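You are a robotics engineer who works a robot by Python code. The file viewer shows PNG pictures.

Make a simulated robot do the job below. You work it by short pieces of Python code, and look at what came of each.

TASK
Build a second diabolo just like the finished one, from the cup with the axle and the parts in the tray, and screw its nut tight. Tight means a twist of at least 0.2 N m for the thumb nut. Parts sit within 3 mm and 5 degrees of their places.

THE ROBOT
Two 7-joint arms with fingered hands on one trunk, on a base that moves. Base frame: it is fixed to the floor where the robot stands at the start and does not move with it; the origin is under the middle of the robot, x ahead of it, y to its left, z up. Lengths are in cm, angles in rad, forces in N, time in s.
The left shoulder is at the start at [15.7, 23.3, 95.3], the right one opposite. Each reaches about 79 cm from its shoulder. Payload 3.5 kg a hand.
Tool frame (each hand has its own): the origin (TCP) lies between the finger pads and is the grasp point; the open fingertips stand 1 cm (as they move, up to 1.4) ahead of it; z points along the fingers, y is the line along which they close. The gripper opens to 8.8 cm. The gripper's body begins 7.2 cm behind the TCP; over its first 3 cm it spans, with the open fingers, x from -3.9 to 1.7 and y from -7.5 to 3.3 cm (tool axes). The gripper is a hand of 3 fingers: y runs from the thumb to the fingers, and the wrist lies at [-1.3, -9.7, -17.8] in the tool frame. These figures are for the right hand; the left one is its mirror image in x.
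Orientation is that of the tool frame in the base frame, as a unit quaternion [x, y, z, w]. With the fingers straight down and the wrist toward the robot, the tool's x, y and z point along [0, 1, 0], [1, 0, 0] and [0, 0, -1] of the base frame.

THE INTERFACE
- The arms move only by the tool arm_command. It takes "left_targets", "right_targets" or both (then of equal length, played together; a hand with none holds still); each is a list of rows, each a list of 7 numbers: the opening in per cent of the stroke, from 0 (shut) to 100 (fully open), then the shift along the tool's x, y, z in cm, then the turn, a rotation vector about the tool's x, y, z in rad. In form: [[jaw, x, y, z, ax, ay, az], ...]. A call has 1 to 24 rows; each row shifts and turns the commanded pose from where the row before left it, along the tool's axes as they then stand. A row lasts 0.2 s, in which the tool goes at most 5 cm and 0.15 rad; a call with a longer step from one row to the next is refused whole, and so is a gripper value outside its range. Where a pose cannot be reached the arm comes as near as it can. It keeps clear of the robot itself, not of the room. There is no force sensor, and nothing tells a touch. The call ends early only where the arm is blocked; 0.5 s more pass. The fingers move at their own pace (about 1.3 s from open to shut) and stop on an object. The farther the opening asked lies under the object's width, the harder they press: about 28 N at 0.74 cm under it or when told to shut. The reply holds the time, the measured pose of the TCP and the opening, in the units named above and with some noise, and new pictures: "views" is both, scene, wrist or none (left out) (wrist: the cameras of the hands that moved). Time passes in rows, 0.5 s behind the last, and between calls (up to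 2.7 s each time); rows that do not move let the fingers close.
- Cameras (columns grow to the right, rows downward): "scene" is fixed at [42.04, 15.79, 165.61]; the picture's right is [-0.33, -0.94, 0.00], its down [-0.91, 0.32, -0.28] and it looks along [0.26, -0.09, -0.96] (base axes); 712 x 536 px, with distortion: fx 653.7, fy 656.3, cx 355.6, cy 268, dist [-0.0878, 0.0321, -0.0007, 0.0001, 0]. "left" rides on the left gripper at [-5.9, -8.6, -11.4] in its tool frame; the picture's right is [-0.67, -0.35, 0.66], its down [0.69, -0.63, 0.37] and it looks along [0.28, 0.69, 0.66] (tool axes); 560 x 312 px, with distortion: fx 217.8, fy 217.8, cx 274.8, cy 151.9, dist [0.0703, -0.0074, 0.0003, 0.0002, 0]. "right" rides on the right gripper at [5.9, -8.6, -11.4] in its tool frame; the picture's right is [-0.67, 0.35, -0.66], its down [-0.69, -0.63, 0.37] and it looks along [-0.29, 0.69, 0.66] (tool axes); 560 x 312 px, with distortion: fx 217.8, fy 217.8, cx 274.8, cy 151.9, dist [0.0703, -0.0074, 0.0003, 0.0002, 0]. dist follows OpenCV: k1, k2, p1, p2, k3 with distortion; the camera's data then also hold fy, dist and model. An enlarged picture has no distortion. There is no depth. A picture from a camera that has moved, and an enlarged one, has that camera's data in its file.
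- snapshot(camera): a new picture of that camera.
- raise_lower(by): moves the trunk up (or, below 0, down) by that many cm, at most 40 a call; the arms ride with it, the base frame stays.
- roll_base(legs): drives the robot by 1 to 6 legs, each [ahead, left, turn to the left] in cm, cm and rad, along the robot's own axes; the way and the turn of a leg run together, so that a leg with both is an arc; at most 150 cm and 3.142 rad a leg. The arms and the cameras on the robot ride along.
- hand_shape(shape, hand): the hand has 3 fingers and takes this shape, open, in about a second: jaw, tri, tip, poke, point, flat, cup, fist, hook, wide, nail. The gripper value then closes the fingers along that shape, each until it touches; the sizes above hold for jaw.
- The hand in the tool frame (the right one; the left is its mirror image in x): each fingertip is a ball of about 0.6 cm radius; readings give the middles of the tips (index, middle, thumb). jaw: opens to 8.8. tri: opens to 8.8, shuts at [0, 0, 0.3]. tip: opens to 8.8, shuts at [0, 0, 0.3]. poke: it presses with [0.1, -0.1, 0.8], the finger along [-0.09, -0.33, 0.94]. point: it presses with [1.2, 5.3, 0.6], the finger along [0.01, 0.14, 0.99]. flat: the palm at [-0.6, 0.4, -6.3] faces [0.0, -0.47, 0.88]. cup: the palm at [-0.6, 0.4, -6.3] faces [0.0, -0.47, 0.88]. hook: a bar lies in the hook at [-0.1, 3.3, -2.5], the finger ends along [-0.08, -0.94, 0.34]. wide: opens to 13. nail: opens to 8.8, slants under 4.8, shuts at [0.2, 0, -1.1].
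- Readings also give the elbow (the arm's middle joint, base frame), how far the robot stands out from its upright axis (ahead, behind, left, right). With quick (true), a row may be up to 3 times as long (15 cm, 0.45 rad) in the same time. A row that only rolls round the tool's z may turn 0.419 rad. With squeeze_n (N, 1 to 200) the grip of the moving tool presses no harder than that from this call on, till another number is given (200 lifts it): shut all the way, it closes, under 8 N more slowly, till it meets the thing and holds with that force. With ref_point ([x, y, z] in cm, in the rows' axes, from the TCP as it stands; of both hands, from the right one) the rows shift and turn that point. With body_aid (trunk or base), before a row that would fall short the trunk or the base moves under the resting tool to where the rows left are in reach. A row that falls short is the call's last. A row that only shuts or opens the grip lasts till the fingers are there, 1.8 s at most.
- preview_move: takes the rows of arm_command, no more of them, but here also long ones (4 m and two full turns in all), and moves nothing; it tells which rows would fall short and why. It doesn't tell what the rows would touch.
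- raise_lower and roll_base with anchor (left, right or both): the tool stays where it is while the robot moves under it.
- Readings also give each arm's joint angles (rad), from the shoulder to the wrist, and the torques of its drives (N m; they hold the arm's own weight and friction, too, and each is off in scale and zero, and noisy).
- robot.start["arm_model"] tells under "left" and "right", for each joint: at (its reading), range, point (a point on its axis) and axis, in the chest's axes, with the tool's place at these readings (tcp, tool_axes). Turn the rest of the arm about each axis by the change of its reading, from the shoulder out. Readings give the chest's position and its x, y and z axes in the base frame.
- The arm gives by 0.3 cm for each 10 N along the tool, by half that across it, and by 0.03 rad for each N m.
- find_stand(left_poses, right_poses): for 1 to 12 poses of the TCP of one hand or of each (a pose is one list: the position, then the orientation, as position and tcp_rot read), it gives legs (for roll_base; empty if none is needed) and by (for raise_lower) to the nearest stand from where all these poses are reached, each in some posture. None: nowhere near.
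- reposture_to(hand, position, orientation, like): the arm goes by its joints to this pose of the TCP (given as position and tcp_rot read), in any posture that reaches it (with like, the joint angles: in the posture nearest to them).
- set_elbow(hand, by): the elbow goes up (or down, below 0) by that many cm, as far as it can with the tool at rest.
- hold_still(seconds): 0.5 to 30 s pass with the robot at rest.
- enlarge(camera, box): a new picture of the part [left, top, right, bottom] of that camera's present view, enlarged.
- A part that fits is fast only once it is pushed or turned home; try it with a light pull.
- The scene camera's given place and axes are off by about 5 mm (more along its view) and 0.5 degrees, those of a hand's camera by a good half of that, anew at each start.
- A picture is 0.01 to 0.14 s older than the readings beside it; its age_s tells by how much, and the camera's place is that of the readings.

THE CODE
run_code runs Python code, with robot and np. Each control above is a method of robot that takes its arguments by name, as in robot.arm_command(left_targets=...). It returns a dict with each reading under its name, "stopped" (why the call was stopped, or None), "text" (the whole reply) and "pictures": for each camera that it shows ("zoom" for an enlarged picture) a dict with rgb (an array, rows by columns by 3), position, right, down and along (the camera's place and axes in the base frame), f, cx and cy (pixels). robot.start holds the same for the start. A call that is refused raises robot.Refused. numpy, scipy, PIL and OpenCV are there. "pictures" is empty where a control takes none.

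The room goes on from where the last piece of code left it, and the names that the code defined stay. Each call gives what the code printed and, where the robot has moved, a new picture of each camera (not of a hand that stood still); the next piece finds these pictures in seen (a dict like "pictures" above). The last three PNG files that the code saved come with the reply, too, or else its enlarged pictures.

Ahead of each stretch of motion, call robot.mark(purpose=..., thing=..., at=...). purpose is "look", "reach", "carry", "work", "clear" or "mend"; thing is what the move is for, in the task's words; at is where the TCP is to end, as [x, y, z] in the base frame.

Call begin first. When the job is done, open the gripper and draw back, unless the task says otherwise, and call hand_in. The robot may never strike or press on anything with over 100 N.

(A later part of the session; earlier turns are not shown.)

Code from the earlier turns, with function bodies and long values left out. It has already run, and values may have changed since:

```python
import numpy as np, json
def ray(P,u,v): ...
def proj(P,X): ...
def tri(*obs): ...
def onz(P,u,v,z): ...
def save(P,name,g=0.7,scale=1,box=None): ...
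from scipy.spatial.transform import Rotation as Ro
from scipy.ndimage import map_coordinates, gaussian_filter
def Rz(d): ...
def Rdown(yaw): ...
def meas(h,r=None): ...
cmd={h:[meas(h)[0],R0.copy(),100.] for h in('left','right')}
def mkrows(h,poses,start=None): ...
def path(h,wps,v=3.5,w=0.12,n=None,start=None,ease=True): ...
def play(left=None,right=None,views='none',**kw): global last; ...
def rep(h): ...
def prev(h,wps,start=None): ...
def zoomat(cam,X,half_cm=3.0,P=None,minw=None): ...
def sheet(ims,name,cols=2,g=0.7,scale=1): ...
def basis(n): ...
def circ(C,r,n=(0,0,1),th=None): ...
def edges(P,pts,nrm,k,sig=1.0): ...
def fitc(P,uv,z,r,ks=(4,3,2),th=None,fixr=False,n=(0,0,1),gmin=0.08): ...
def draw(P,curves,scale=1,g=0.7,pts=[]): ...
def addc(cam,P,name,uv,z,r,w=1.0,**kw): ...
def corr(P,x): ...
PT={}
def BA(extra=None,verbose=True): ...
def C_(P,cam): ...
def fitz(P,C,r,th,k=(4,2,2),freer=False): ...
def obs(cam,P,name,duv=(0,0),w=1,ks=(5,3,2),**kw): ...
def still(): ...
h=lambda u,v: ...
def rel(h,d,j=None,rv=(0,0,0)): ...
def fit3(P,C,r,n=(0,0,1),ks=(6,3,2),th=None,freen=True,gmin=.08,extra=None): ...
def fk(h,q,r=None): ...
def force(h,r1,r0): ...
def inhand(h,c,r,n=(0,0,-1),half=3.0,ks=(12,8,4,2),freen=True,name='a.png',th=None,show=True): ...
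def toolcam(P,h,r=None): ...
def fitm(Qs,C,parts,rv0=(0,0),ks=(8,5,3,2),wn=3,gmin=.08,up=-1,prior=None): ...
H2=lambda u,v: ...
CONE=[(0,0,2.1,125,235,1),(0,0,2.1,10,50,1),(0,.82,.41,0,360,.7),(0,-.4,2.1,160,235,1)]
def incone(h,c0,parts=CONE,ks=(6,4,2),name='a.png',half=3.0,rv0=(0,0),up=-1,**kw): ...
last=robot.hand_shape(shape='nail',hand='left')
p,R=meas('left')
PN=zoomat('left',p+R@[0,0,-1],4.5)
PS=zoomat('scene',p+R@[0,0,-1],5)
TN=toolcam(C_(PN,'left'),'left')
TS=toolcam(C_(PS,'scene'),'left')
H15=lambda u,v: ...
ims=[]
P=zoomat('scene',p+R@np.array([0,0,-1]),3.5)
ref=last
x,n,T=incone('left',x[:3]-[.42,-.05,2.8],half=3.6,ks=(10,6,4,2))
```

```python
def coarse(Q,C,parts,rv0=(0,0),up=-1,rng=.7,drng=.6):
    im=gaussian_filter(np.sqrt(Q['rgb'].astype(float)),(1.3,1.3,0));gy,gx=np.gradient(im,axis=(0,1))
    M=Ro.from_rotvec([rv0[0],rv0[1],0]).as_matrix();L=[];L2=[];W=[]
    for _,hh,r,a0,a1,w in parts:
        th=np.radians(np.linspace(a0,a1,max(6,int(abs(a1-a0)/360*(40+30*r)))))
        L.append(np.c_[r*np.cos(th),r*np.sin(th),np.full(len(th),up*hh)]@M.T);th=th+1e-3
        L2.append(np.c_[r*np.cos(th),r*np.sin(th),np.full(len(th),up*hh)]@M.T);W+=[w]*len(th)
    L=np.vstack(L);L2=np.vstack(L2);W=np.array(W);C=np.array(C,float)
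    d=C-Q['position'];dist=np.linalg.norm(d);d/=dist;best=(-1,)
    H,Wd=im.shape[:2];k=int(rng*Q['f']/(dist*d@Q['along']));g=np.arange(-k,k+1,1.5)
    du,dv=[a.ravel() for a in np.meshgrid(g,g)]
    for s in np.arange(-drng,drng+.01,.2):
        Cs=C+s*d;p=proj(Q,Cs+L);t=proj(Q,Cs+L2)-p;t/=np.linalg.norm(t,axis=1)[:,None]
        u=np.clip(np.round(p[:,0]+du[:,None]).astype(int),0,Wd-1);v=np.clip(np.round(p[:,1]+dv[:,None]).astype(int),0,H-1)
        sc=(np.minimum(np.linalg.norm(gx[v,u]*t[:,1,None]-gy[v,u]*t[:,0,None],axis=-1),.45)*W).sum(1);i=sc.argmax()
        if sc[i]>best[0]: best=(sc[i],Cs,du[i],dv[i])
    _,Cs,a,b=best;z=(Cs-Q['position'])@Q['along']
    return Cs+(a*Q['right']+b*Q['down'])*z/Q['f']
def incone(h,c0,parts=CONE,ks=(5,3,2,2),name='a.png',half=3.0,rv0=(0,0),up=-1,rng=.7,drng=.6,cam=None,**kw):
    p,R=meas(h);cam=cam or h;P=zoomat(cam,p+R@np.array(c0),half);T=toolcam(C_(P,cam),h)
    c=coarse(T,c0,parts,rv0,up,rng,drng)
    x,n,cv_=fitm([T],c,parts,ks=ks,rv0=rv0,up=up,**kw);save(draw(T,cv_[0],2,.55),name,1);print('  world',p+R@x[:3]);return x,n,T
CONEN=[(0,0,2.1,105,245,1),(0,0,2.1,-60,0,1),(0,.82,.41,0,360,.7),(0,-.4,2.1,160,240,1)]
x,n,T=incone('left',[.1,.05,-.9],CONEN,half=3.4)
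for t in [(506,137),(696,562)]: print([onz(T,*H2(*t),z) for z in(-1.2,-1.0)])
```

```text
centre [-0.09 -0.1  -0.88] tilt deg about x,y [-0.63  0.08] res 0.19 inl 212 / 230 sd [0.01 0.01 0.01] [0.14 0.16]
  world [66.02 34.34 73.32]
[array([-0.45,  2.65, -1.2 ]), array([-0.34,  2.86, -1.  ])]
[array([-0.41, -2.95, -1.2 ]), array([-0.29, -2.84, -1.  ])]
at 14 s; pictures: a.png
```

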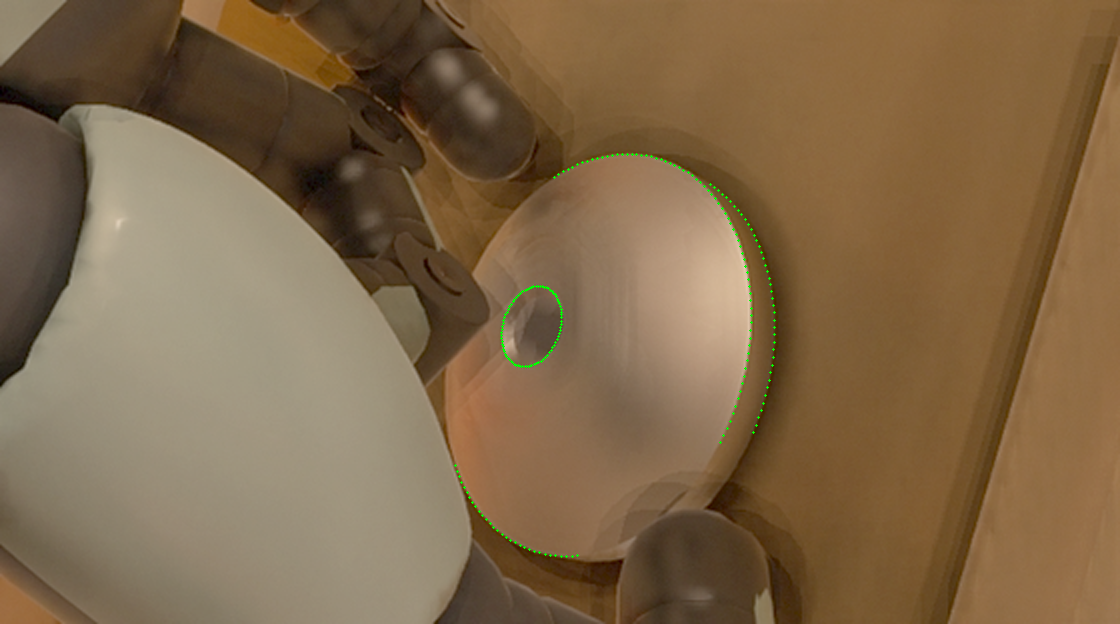

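```python
for t in [(490,131),(695,580)]: print([onz(T,*H2(*t),z) for z in(-1.2,-1.0)])
r=play(left=[rel('left',[0,0,.18]),rel('left',[0,0,.18],0)],squeeze_n=5)
print(force('left',last,ref))
x,n,T=incone('left',x[:3],[(0,0,2.1,115,235,1),(0,0,2.1,-55,-25,1),(0,.82,.41,0,360,.7),(0,-.4,2.1,160,235,1)],half=3.2)
```

```text
[array([-0.29,  2.92, -1.2 ]), array([-0.18,  3.14, -1.  ])]
[array([-0.32, -3.07, -1.2 ]), array([-0.21, -2.97, -1.  ])]
left p [65.97 34.26 72.26] err [-0.02 -0.31  0.12] rot err deg [0.04 0.16 0.16] gap 3.9 
  tips [[-0.18, 2.42, -1.06], [0.71, -0.35, -4.03], [-0.12, -2.52, -1.19]] 
  q [1.061, 1.293, -0.508, 1.543, 1.773, -1.203, 0.199] elbow [30.33, 49.19, 88.14]
(array([ 0.86, -0.45,  3.04]), array([-0.05,  0.01,  0.02,  0.25, -0.06, -0.01,  0.01]))
centre [ 0.15  0.06 -1.14] tilt deg about x,y [-0.7  0.3] res 0.24 inl 182 / 198 sd [0.01 0.01 0.01] [0.19 0.22]
  world [66.1  34.36 73.4 ]
at 15 s; pictures: scene, left, a.png
```

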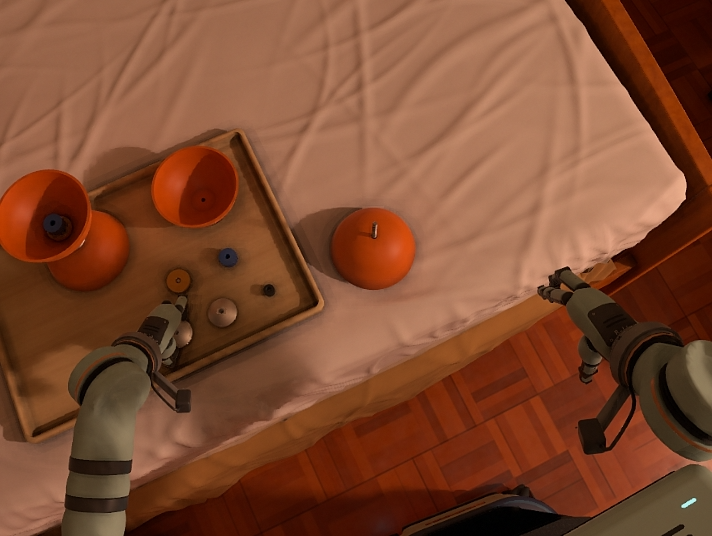

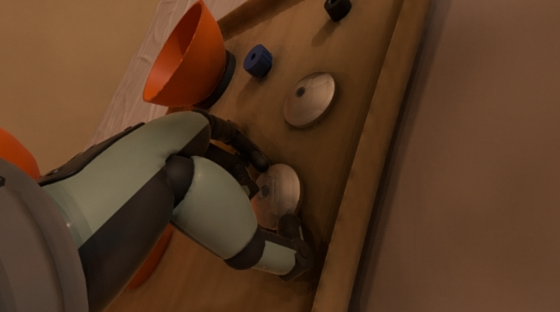

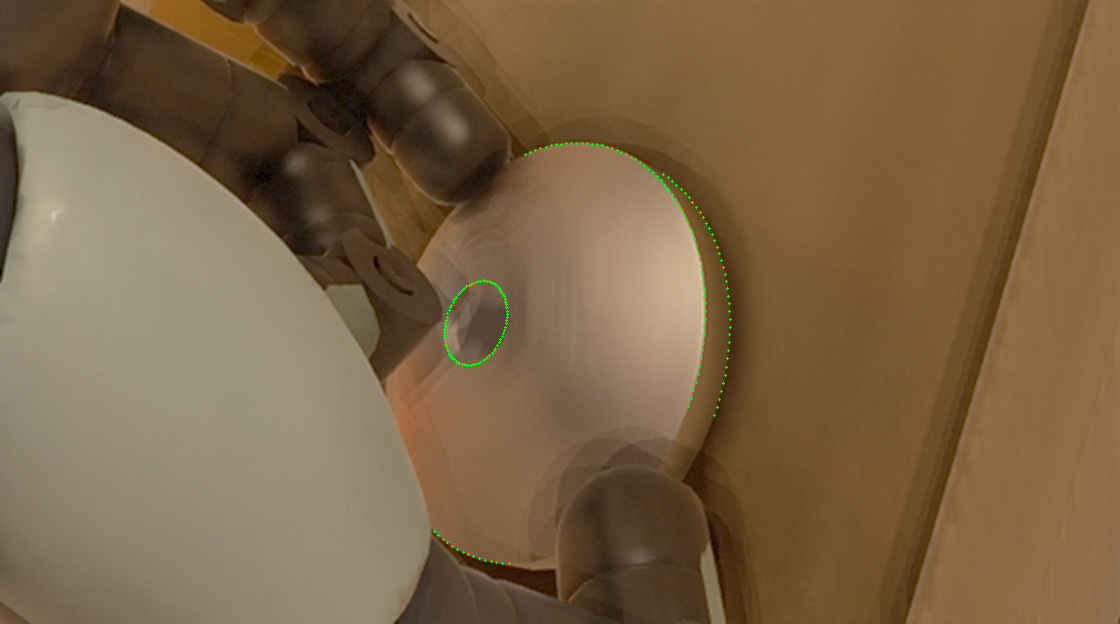

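```python
robot.mark(purpose='carry',thing='first cone washer',at=[69.0,3.4,84.0])
r=play(left=[rel('left',[0,0,-.5]),rel('left',[0,0,-1.2]),rel('left',[0,0,-2.0])])
CONEH=[(0,0,2.1,115,235,1),(0,0,2.1,-55,-25,1),(0,.82,.41,0,360,.7),(0,-.4,2.1,160,235,1)]
x,n,T=incone('left',x[:3],CONEH,half=3.2)
```

```text
left p [66.08 34.63 74.26] err [0.09 0.06 0.12] rot err deg [0.14 0.21 0.16] gap 3.54 
  tips [[-0.12, 2.34, -0.97], [0.75, -0.31, -4.58], [-0.08, -2.51, -1.14]] 
  q [1.096, 1.316, -0.504, 1.548, 1.812, -1.246, 0.22] elbow [30.55, 48.89, 89.13]
centre [-0.1   0.08 -0.82] tilt deg about x,y [0.14 2.84] res 0.13 inl 180 / 198 sd [0.   0.01 0.01] [0.16 0.19]
  world [66.11 34.5  75.08]
at 16 s; pictures: scene, left, a.png
```

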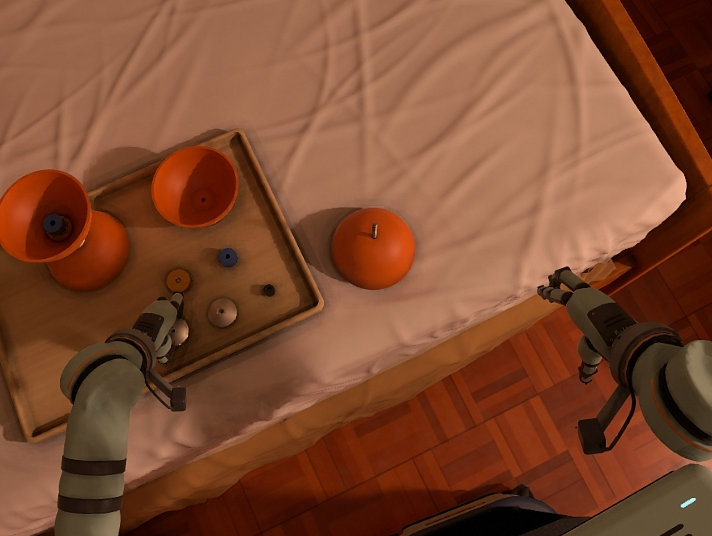

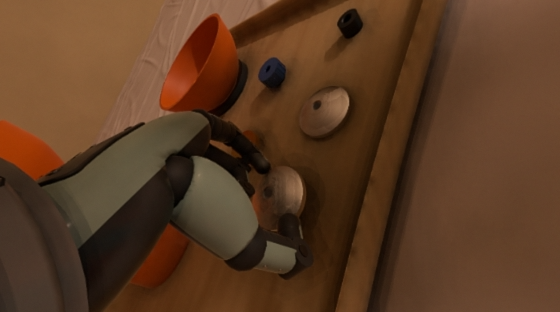

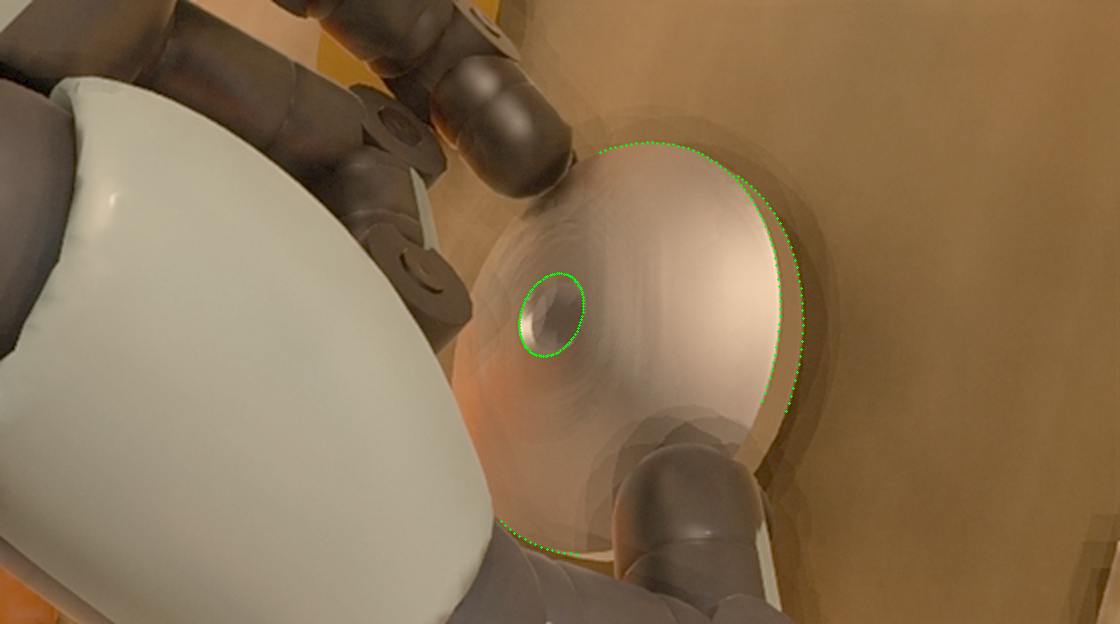

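```python
last=robot.hold_still(seconds=2);rep('left')
x,n,T=incone('left',x[:3],CONEH,half=3.2)
```

```text
left p [66.07 34.63 74.25] err [0.08 0.06 0.11] rot err deg [0.14 0.21 0.16] gap 3.48 
  tips [[-0.12, 2.34, -0.97], [0.75, -0.34, -4.7], [-0.08, -2.51, -1.14]] 
  q [1.096, 1.316, -0.504, 1.548, 1.812, -1.246, 0.22] elbow [30.55, 48.89, 89.13]
centre [-0.1   0.09 -0.83] tilt deg about x,y [-0.08  3.16] res 0.03 inl 192 / 201 sd [0.   0.01 0.01] [0.16 0.19]
  world [66.1  34.5  75.08]
at 18 s; pictures: scene, a.png
```

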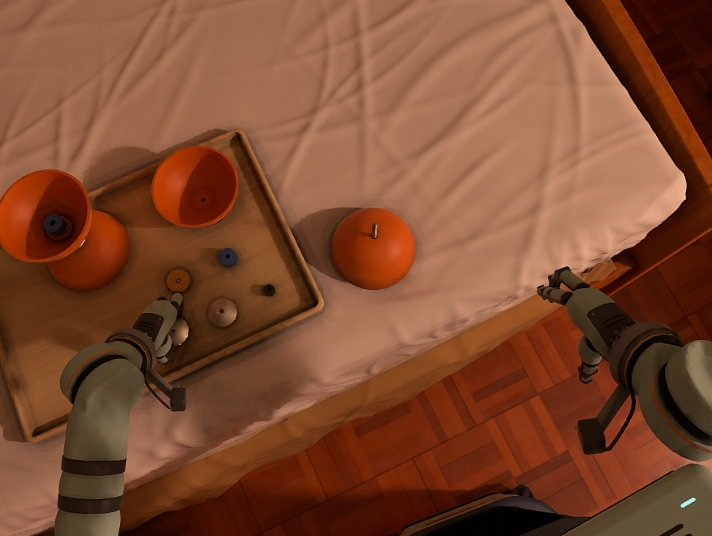

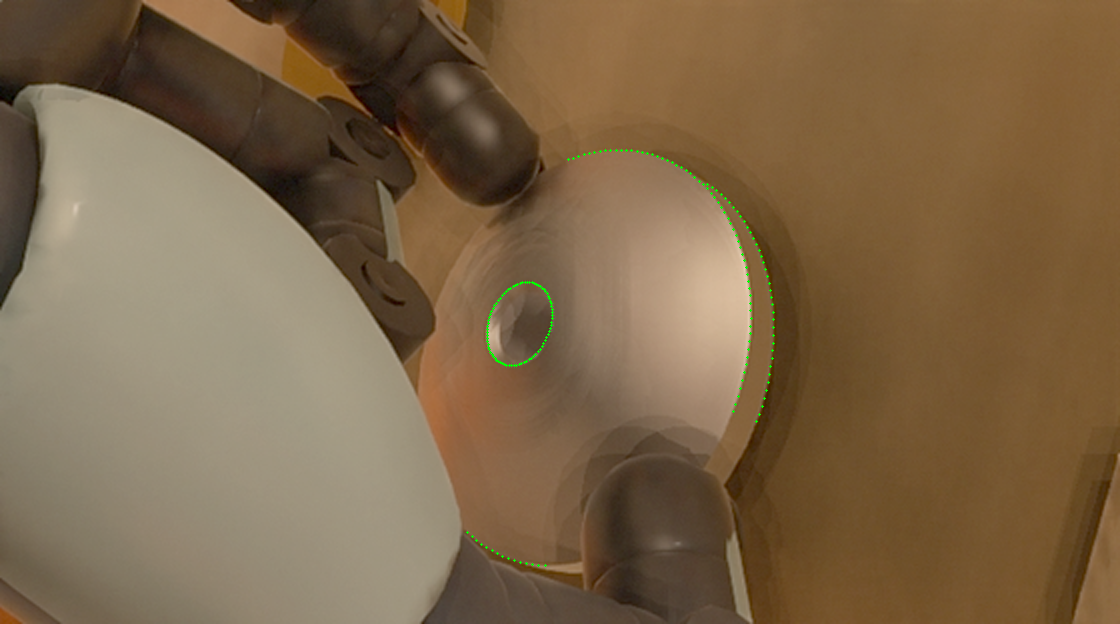

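```python
def hold_pose(x,X,yaw,R=None):
    """tool pose that puts the held part's reference point at X with its axis vertical"""
    Rt=(Rdown(yaw) if R is None else R)@Ro.from_rotvec([x[3],x[4],0]).as_matrix().T
    return np.array(X)-Rt@x[:3],Rt
AX=np.array([69.0,3.3,83.5])
pp,RR=hold_pose(x,AX+[0,0,3.6],-70)
wps=[([66.2,33,80],cmd['left'][1],0),([67,24,86.5],Rdown(-42),0),(pp,RR,0)]
r=robot.preview_move(left_targets=mkrows('left',wps+[(pp-[0,0,6],RR,0)]));print(r['text'])
if 'every row' in r['text']:
    r=play(left=path('left',wps,v=3.0,w=.1))
    x,n,T=incone('left',x[:3],CONEH,half=3.2,rv0=x[3:])
    sheet([zoomat('left',AX-[0,0,1.5],4),zoomat('right',AX+[0,0,1],4)],'b.png',1,.6,2)
    save(zoomat('scene',AX+[0,0,1],4),'c.png',.6,1.5)
```

```text
every row is in reach
left fingertips at the last pose, as now bent (base frame): [[69.7, 1.1, 81.4], [69.8, 3.9, 85.0], [68.1, 5.6, 81.5]]
left p [68.88  3.09 86.39] err [-0.14 -0.31  0.13] rot err deg [-0.18 -0.18  0.18] gap 3.47 
  tips [[-0.15, 2.26, -1.08], [0.75, -0.34, -4.7], [-0.08, -2.51, -1.14]] 
  q [1.808, 0.642, -0.719, 1.082, 2.072, -1.703, 0.087] elbow [45.21, 28.53, 94.16]
centre [ 0.26  0.06 -0.75] tilt deg about x,y [0.26 4.05] res 0.16 inl 174 / 194 sd [0.01 0.01 0.01] [0.17 0.21]
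  world [69.19  3.14 87.13]
at 22 s; pictures: scene, left, a.png, b.png, c.png
```

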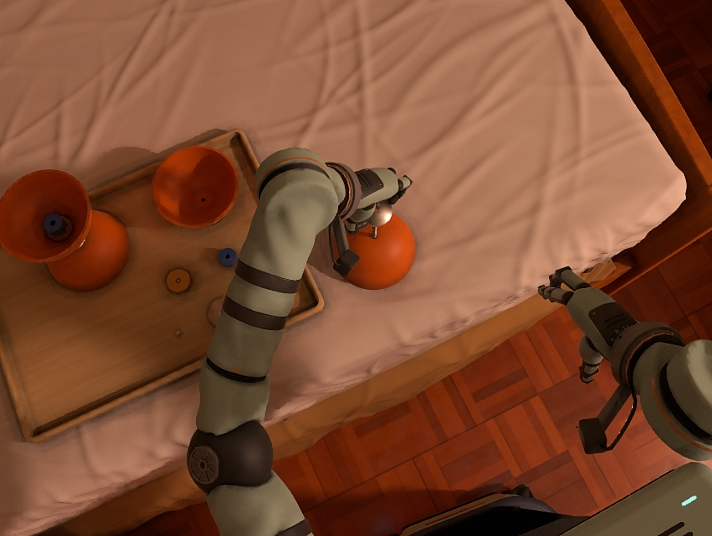

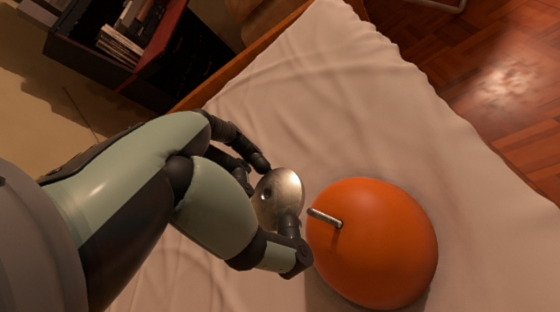

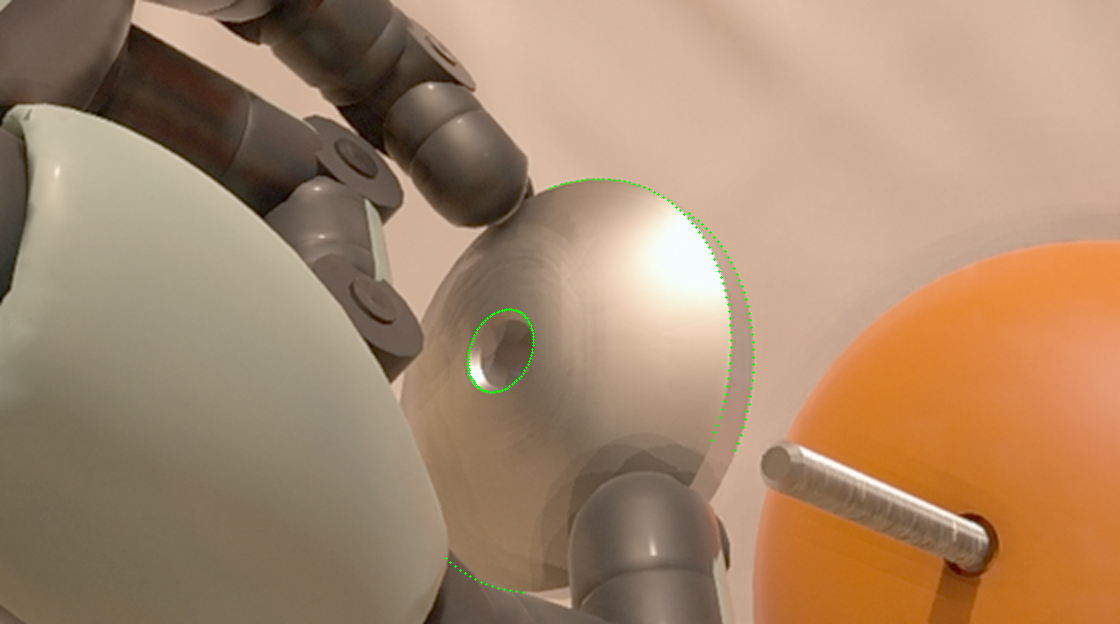

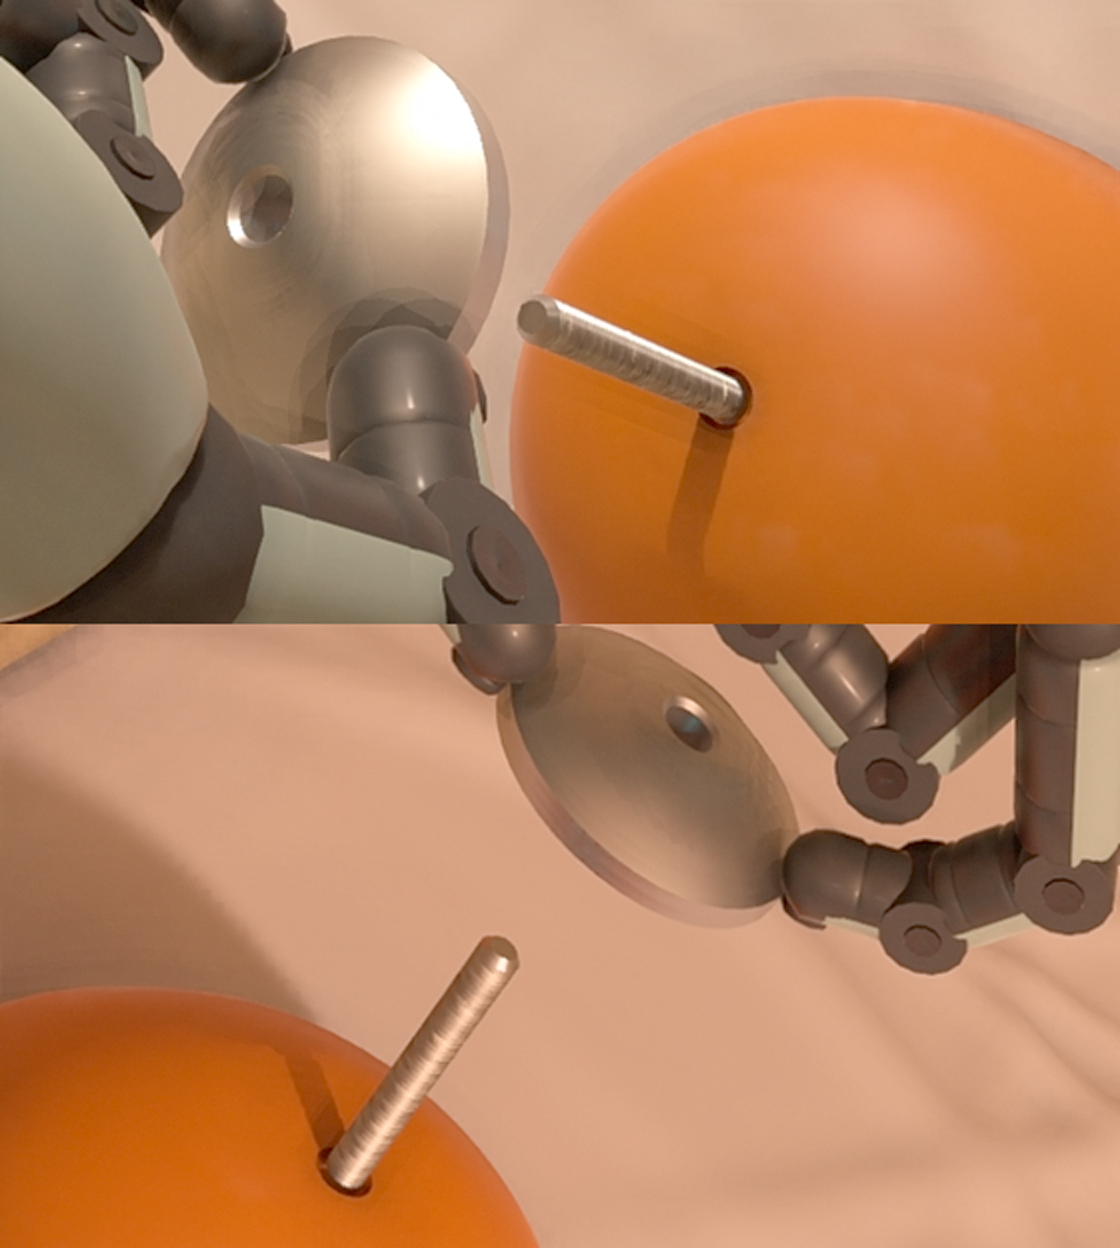

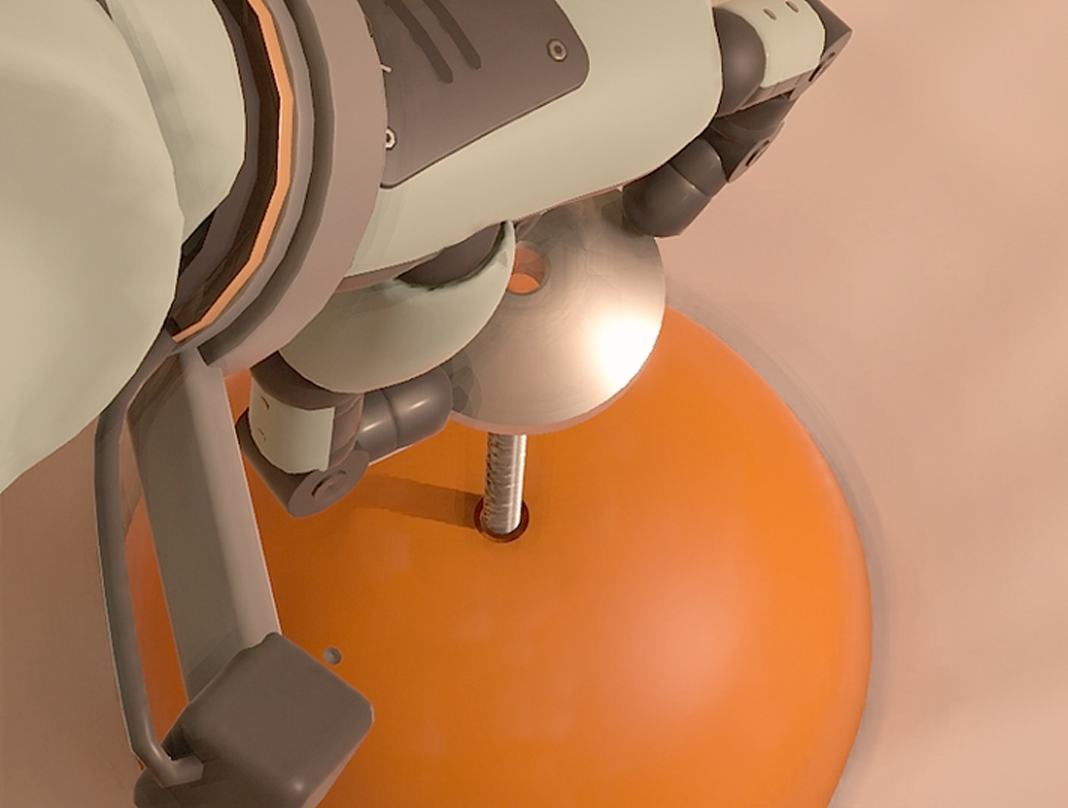

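```python
AXM=[(0,0,.19,0,360,1),(0,-5.3,.435,0,360,1)]
def axle_model(Q,X,foot=True):
    """fit the axle tip + foot in one camera, height fixed"""
    d=Q['position']-X;a=np.degrees(np.arctan2(d[1],d[0]))
    parts=[(0,0,.19,0,360,1)]+([(0,-5.31,.435,a-110,a+110,1)] if foot else [])
    c=coarse(Q,X,parts,up=1,rng=.5,drng=0)
    return fitm([Q],c,parts,ks=(3,2,2),up=1,wn=1e4,prior=np.array([0,0,300.]))
def worldfit(cams,X,partsf,half=3.2,rng=.5,name='a.png',ks=(4,3,2,2),wn=3,rv0=(0,0)):
    Qs=[C_(zoomat(c,X,half),c) for c in cams];parts=[];cs=[]
    for i,Q in enumerate(Qs):
        d=Q['position']-X;a=np.degrees(np.arctan2(d[1],d[0]));pp=partsf(cams[i],a)
        c=coarse(Q,X,[(0,)+q for q in pp],up=1,rng=rng,drng=0,rv0=rv0);cs.append((Q,*proj(Q,c)));parts+=[(i,)+q for q in pp]
    c,e=tri(*cs) if len(cs)>1 else (c,0);print('coarse',c,e)
    x,n,cv_=fitm(Qs,c,parts,ks=ks,up=1,wn=wn,rv0=rv0)
    sheet([draw(Q,cv_[i],1,.55) for i,Q in enumerate(Qs)],name,2,1);return x,n
def conew(cam,a):
    if cam=='scene': return [(0,2.1,a-30,a+100,1),(.82,.41,a-40,a+160,.7)]
    return [(0,2.1,a-60,a+60,1),(-.4,2.1,a-55,a+55,1),(.82,.41,0,360,.7),(0,2.1,a+110,a+170,1)]
p,R=meas('left')
xw,nw=worldfit(['right','scene'],p+R@x[:3],conew)
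print('left-only cone',p+R@x[:3],R@n,'others',xw[:3],nw)
ims=[]
for cam in('left','right'):
    Q=C_(zoomat(cam,AX-[0,0,2.5],3.2),cam);xa,na,cv_=axle_model(Q,PT['axle'][0]);ims.append(draw(Q,cv_[0],1,.55))
sheet(ims,'b.png',2,1);print(PT['axle'])
```

```text
coarse [69.43  3.2  87.36] [0.05, 0.05]
centre [69.42  3.26 87.43] tilt deg about x,y [ 3.8  -1.35] res 0.34 inl 223 / 344 sd [0.   0.   0.01] [0.2  0.19]
left-only cone [69.19  3.14 87.13] [-0.02 -0.01  1.  ] others [69.42  3.26 87.43] [-0.02 -0.07  1.  ]
centre [68.82  3.33 83.44] tilt deg about x,y [-0. -0.] res 0.24 inl 105 / 128 sd [0. 0. 0.] [0. 0.]
centre [69.16  3.34 83.63] tilt deg about x,y [-0. -0.] res 0.21 inl 117 / 128 sd [0. 0. 0.] [0. 0.]
(array([69.1 ,  3.44, 83.55]), np.float64(6.844635880898611e-17))
at 22 s; pictures: a.png, b.png
```

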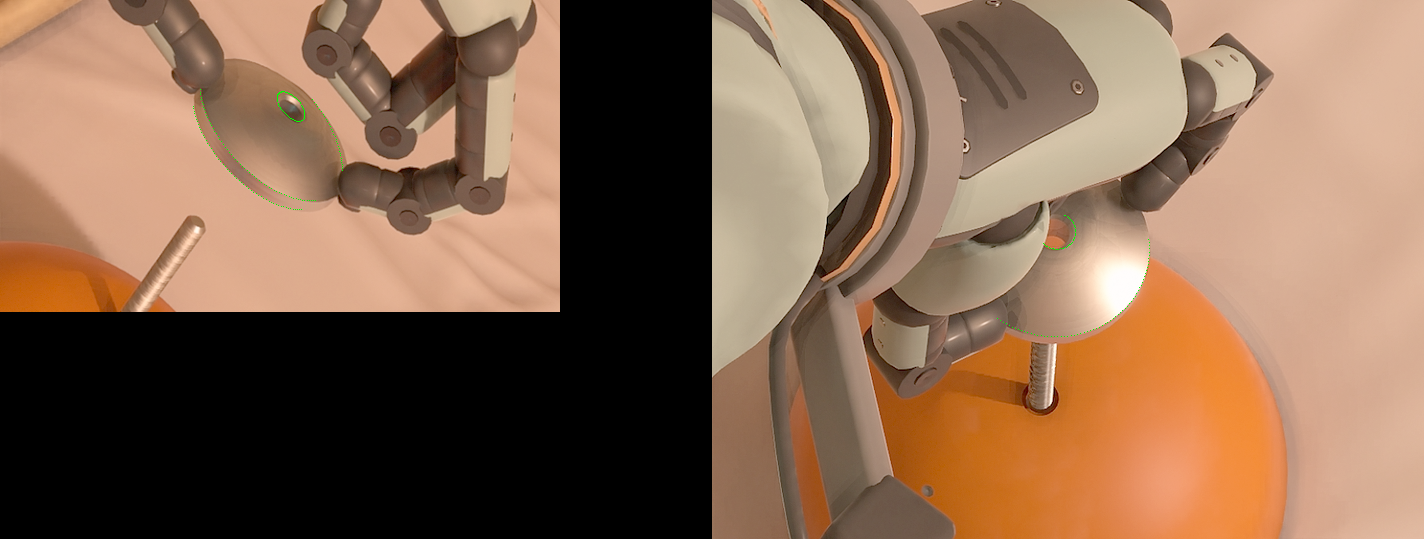

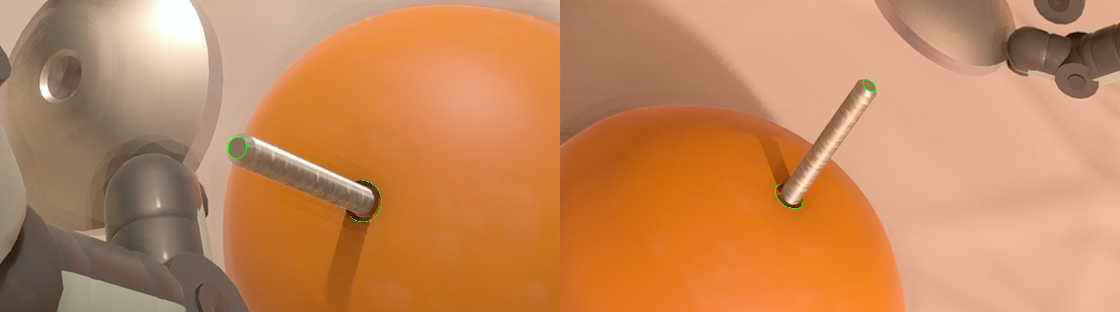

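```python
robot.mark(purpose='carry',thing='first cone washer',at=[68.8,3.4,82.0])
def shift(h,dw,j=None,n_now=None,c=None):
    """world shift of held part; optionally level its axis n_now about its centre c (tool frame)"""
    p,R,j0=cmd[h];R2=R;p2=p+np.array(dw,float)
    if n_now is not None:
        w=np.cross(n_now,[0,0,1]);R2=Ro.from_rotvec(w).as_matrix()@R;p2=p2+R@c-R2@c
    return (p2,R2,j0 if j is None else j)
r=play(left=path('left',[shift('left',[-.35,.17,-2.85],n_now=R@n,c=x[:3])],v=1.2,n=4))
def axle_left(h,X,foot_h=5.31,foot=(.435,),name='b.png',half=3.0,tip=False):
    Q=C_(zoomat(h,X-[0,0,foot_h-1.5],half),h);d=Q['position']-X;a=np.degrees(np.arctan2(d[1],d[0]))
    parts=[(0,-foot_h,foot[0],a-120,a+120,1)]+([(0,0,.19,0,360,1)] if tip else [])
    c=coarse(Q,X,parts,up=1,rng=.5,drng=0)
    xa,na,cv_=fitm([Q],c,parts,ks=(3,2,2),up=1,wn=1e4,prior=np.array([0,0,3000.]))
    c=xa[:3];c=onz(Q,*proj(Q,c-[0,0,foot_h]),X[2]-foot_h)+[0,0,foot_h]
    save(draw(Q,cv_[0],1,.55),name,1);return c
x,n,T=incone('left',x[:3],CONEH,half=3.2,rv0=x[3:])
p,R=meas('left');AXL=np.array([68.82,3.33,83.44])
c=axle_left('left',AXL);print('left: cone-axle',p+R@x[:3]-c,R@n)
Q=C_(zoomat('right',AX+[0,0,0],3),'right')
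def conew(cam,a):
    if cam=='scene': return [(0,2.1,a-30,a+100,1),(.82,.41,a-40,a+160,.7)]
    return [(0,2.1,a-50,a+40,1),(-.4,2.1,a-45,a+40,1),(.82,.41,0,360,1),(0,2.1,a+115,a+170,1)]
xw,nw=worldfit(['right','scene'],p+R@x[:3]+[.25,.1,.25],conew,name='c.png',wn=300)
print('others',xw[:3]-[69.13,3.39,83.6],nw)
```

```text
left p [68.79  3.28 83.56] err [ 0.13 -0.29  0.14] rot err deg [ 0.1  -0.18  0.06] gap 3.47 
  tips [[-0.15, 2.26, -1.08], [0.75, -0.34, -4.7], [-0.08, -2.51, -1.14]] 
  q [1.745, 0.641, -0.717, 1.112, 2.04, -1.663, 0.061] elbow [45.1, 29.28, 91.87]
centre [ 0.17 -0.04 -0.76] tilt deg about x,y [0.18 3.98] res 0.18 inl 178 / 193 sd [0.01 0.01 0.01] [0.17 0.2 ]
  world [68.99  3.39 84.3 ]
centre [68.85  3.35 83.45] tilt deg about x,y [-0. -0.] res 0.23 inl 54 / 62 sd [0. 0. 0.] [0. 0.]
left: cone-axle [0.14 0.04 0.86] [ 0. -0.  1.]
coarse [69.33  3.4  84.38] [0.04, 0.04]
centre [69.27  3.43 84.47] tilt deg about x,y [ 2.3  -0.02] res 0.27 inl 208 / 307 sd [0.   0.   0.01] [0.22 0.09]
others [0.14 0.04 0.87] [-0.   -0.04  1.  ]
at 23 s; pictures: scene, left, a.png, b.png, c.png
```

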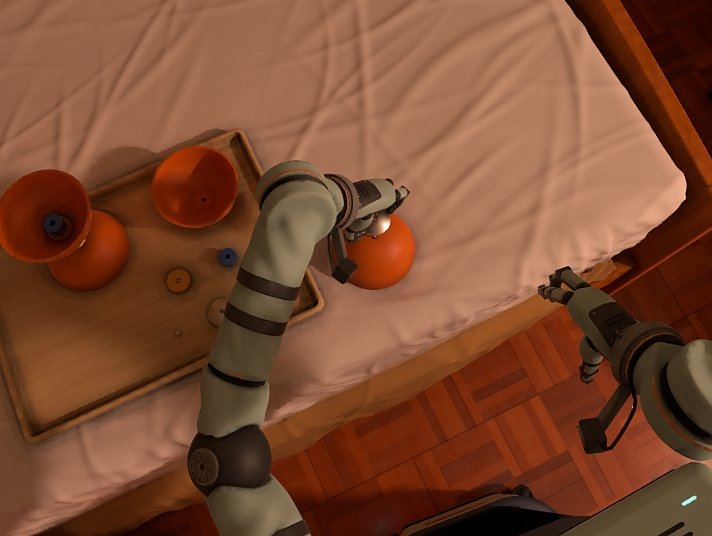

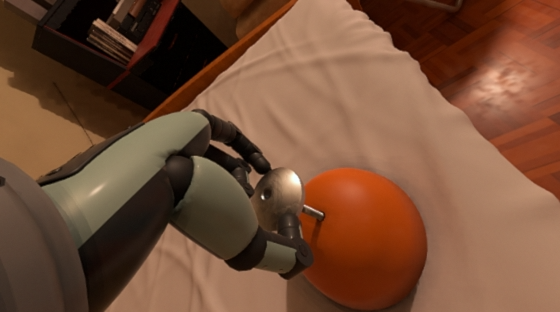

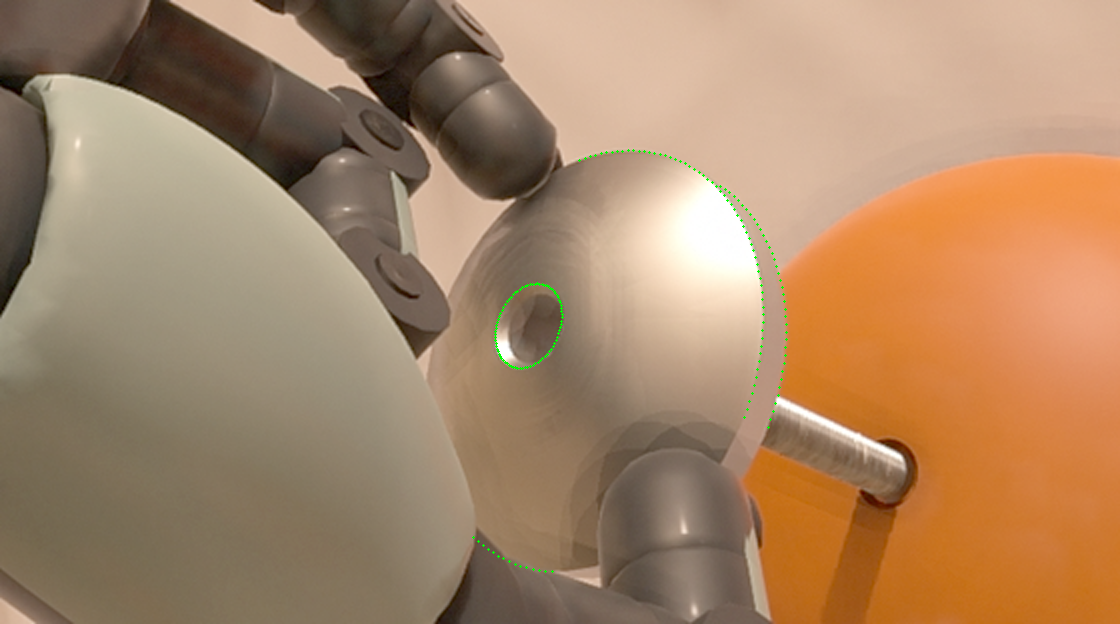

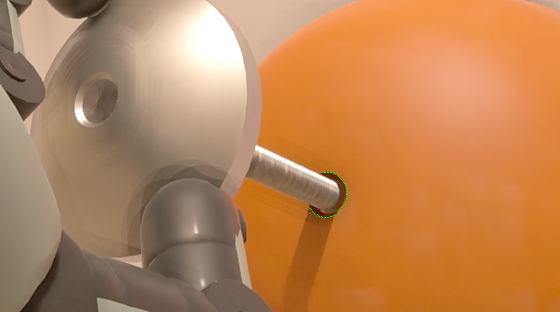

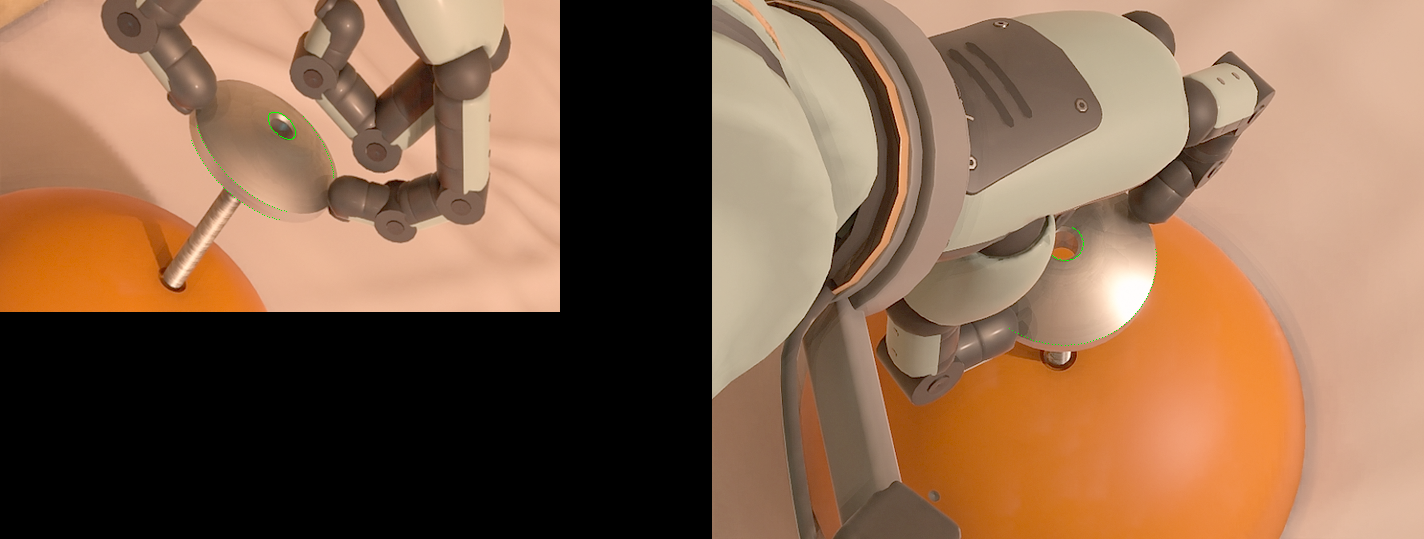

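```python
ref=last
r=play(left=[shift('left',[-.14,-.04,-.2]),shift('left',[-.14,-.04,-.5]),shift('left',[-.14,-.04,-.9])])
x,n,T=incone('left',x[:3],CONEH,half=3.2,rv0=x[3:])
p,R=meas('left');c=axle_left('left',AXL);print('left: cone-axle',p+R@x[:3]-c,R@n,force('left',last,ref)[0])
sheet([zoomat('right',AX,3),zoomat('scene',AX,3)],'c.png',2,.6)
```

```text
left p [68.64  3.32 82.59] err [ 0.12 -0.21  0.07] rot err deg [ 0.1  -0.18  0.06] gap 3.47 
  tips [[-0.15, 2.26, -1.08], [0.75, -0.34, -4.7], [-0.08, -2.51, -1.14]] 
  q [1.724, 0.642, -0.717, 1.127, 2.028, -1.649, 0.058] elbow [45.06, 29.47, 91.6]
centre [ 0.18 -0.07 -0.77] tilt deg about x,y [0.13 3.79] res 0.13 inl 176 / 196 sd [0.01 0.01 0.01] [0.17 0.2 ]
  world [68.84  3.47 83.35]
centre [68.83  3.4  83.4 ] tilt deg about x,y [-0. -0.] res 0.22 inl 51 / 62 sd [0. 0. 0.] [0. 0.]
left: cone-axle [ 0.03  0.05 -0.09] [ 0. -0.  1.] [-0.16  0.36  0.1 ]
at 24 s; pictures: scene, left, a.png, b.png, c.png
```

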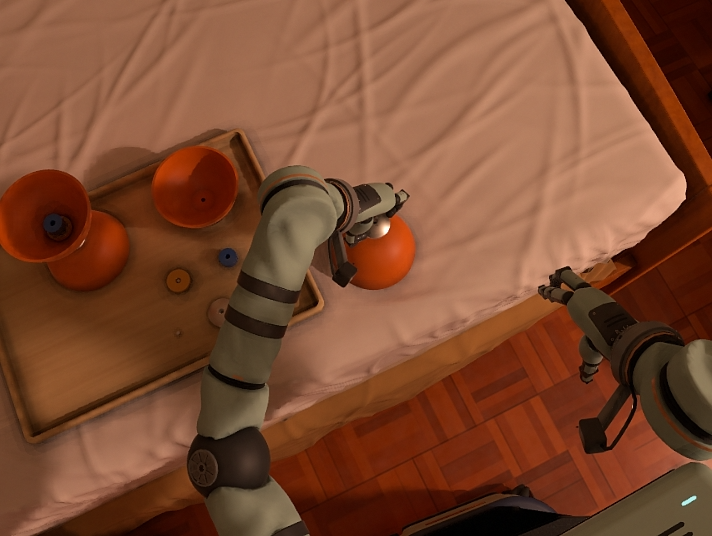

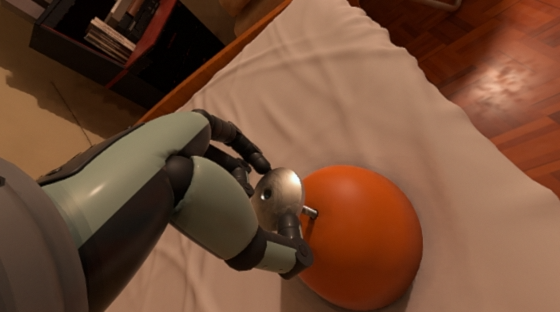

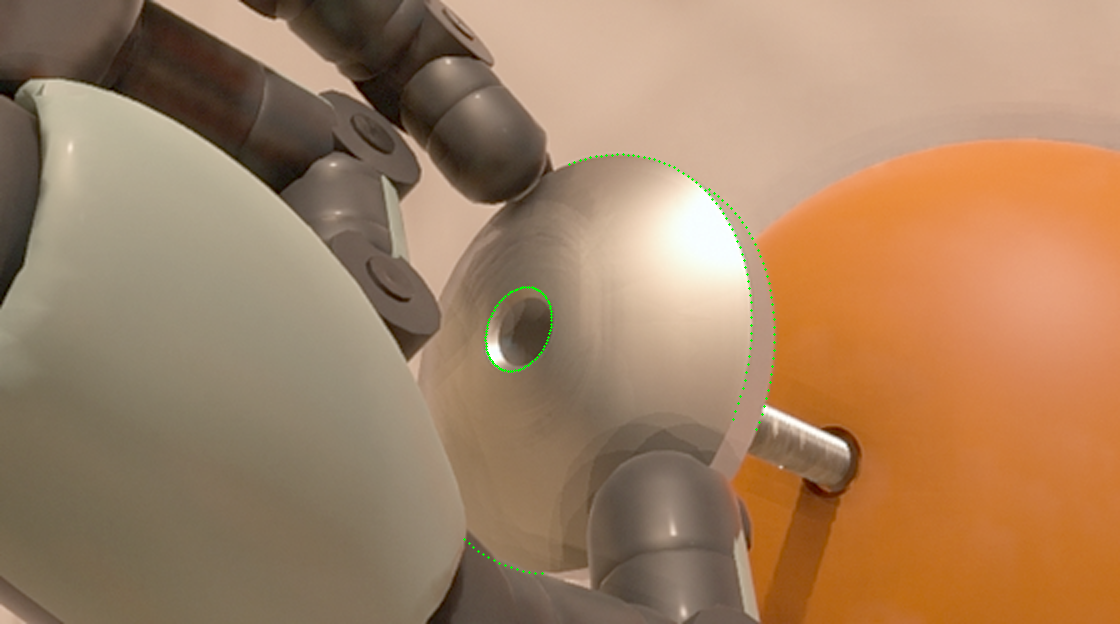

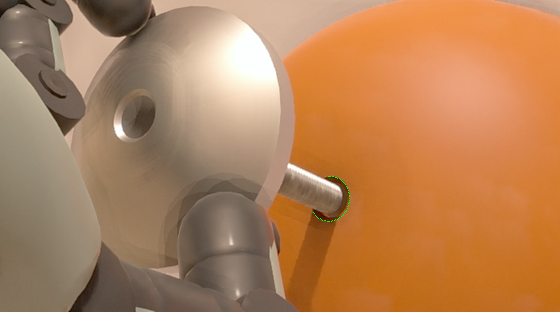

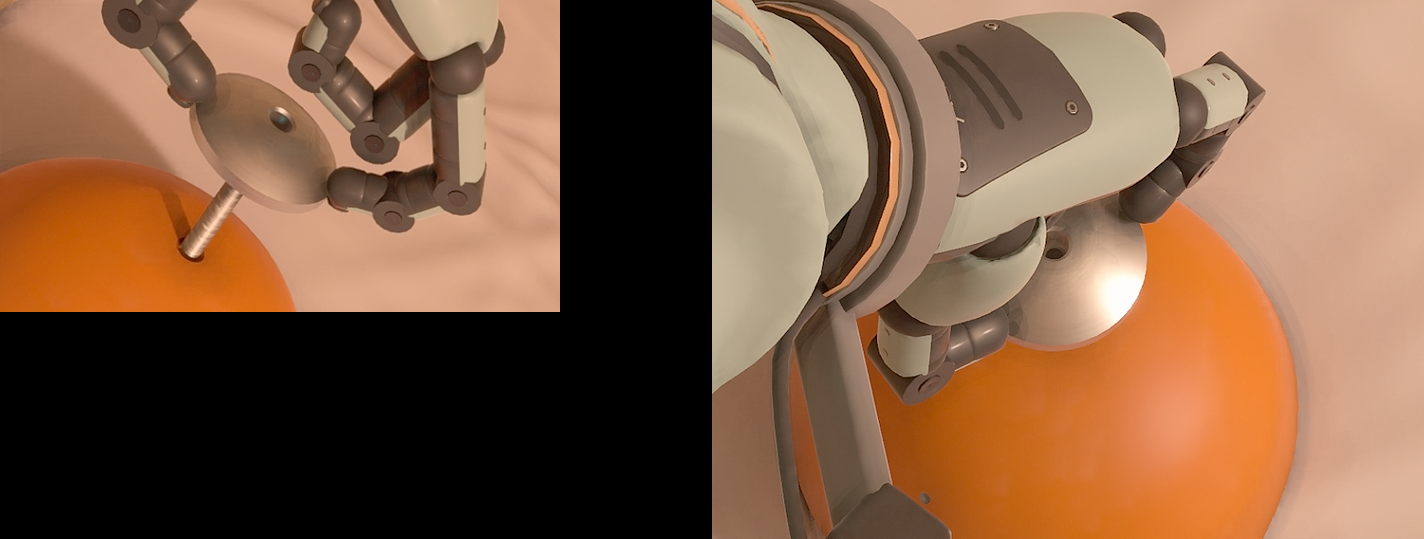

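```python
r=play(left=[shift('left',[-.02,-.03,-.5]),shift('left',[-.02,-.03,-1.1]),shift('left',[-.02,-.03,-1.6])])
print(force('left',last,ref)[0])
save(zoomat('right',AX,3),'a.png',.6,2)
robot.mark(purpose='clear',thing='first cone washer',at=[68.6,3.3,81.0])
r=play(left=[shift('left',[0,0,0],56)])
save(zoomat('right',AX-[0,0,3],4),'b.png',.6,2)
save(zoomat('left',AX-[0,0,3],4),'c.png',.6,2)
```

```text
left p [68.38  3.31 81.19] err [-0.12 -0.19  0.27] rot err deg [ 0.1  -0.18  0.06] gap 3.48 
  tips [[-0.15, 2.26, -1.08], [0.75, -0.34, -4.7], [-0.08, -2.51, -1.14]] 
  q [1.691, 0.642, -0.717, 1.148, 2.004, -1.623, 0.044] elbow [44.94, 29.8, 90.34]
[ 1.34 -1.16  1.01]
left p [68.42  3.52 81.2 ] err [-0.08  0.02  0.28] rot err deg [ 0.12 -0.29  0.06] gap 4.92 
  tips [[-0.02, 2.94, -1.01], [0.68, -0.37, -4.13], [0.0, -3.11, -1.02]] 
  q [1.691, 0.644, -0.717, 1.148, 2.004, -1.625, 0.044] elbow [45.06, 29.75, 90.58]
at 27 s; pictures: scene, left, a.png, b.png, c.png
```

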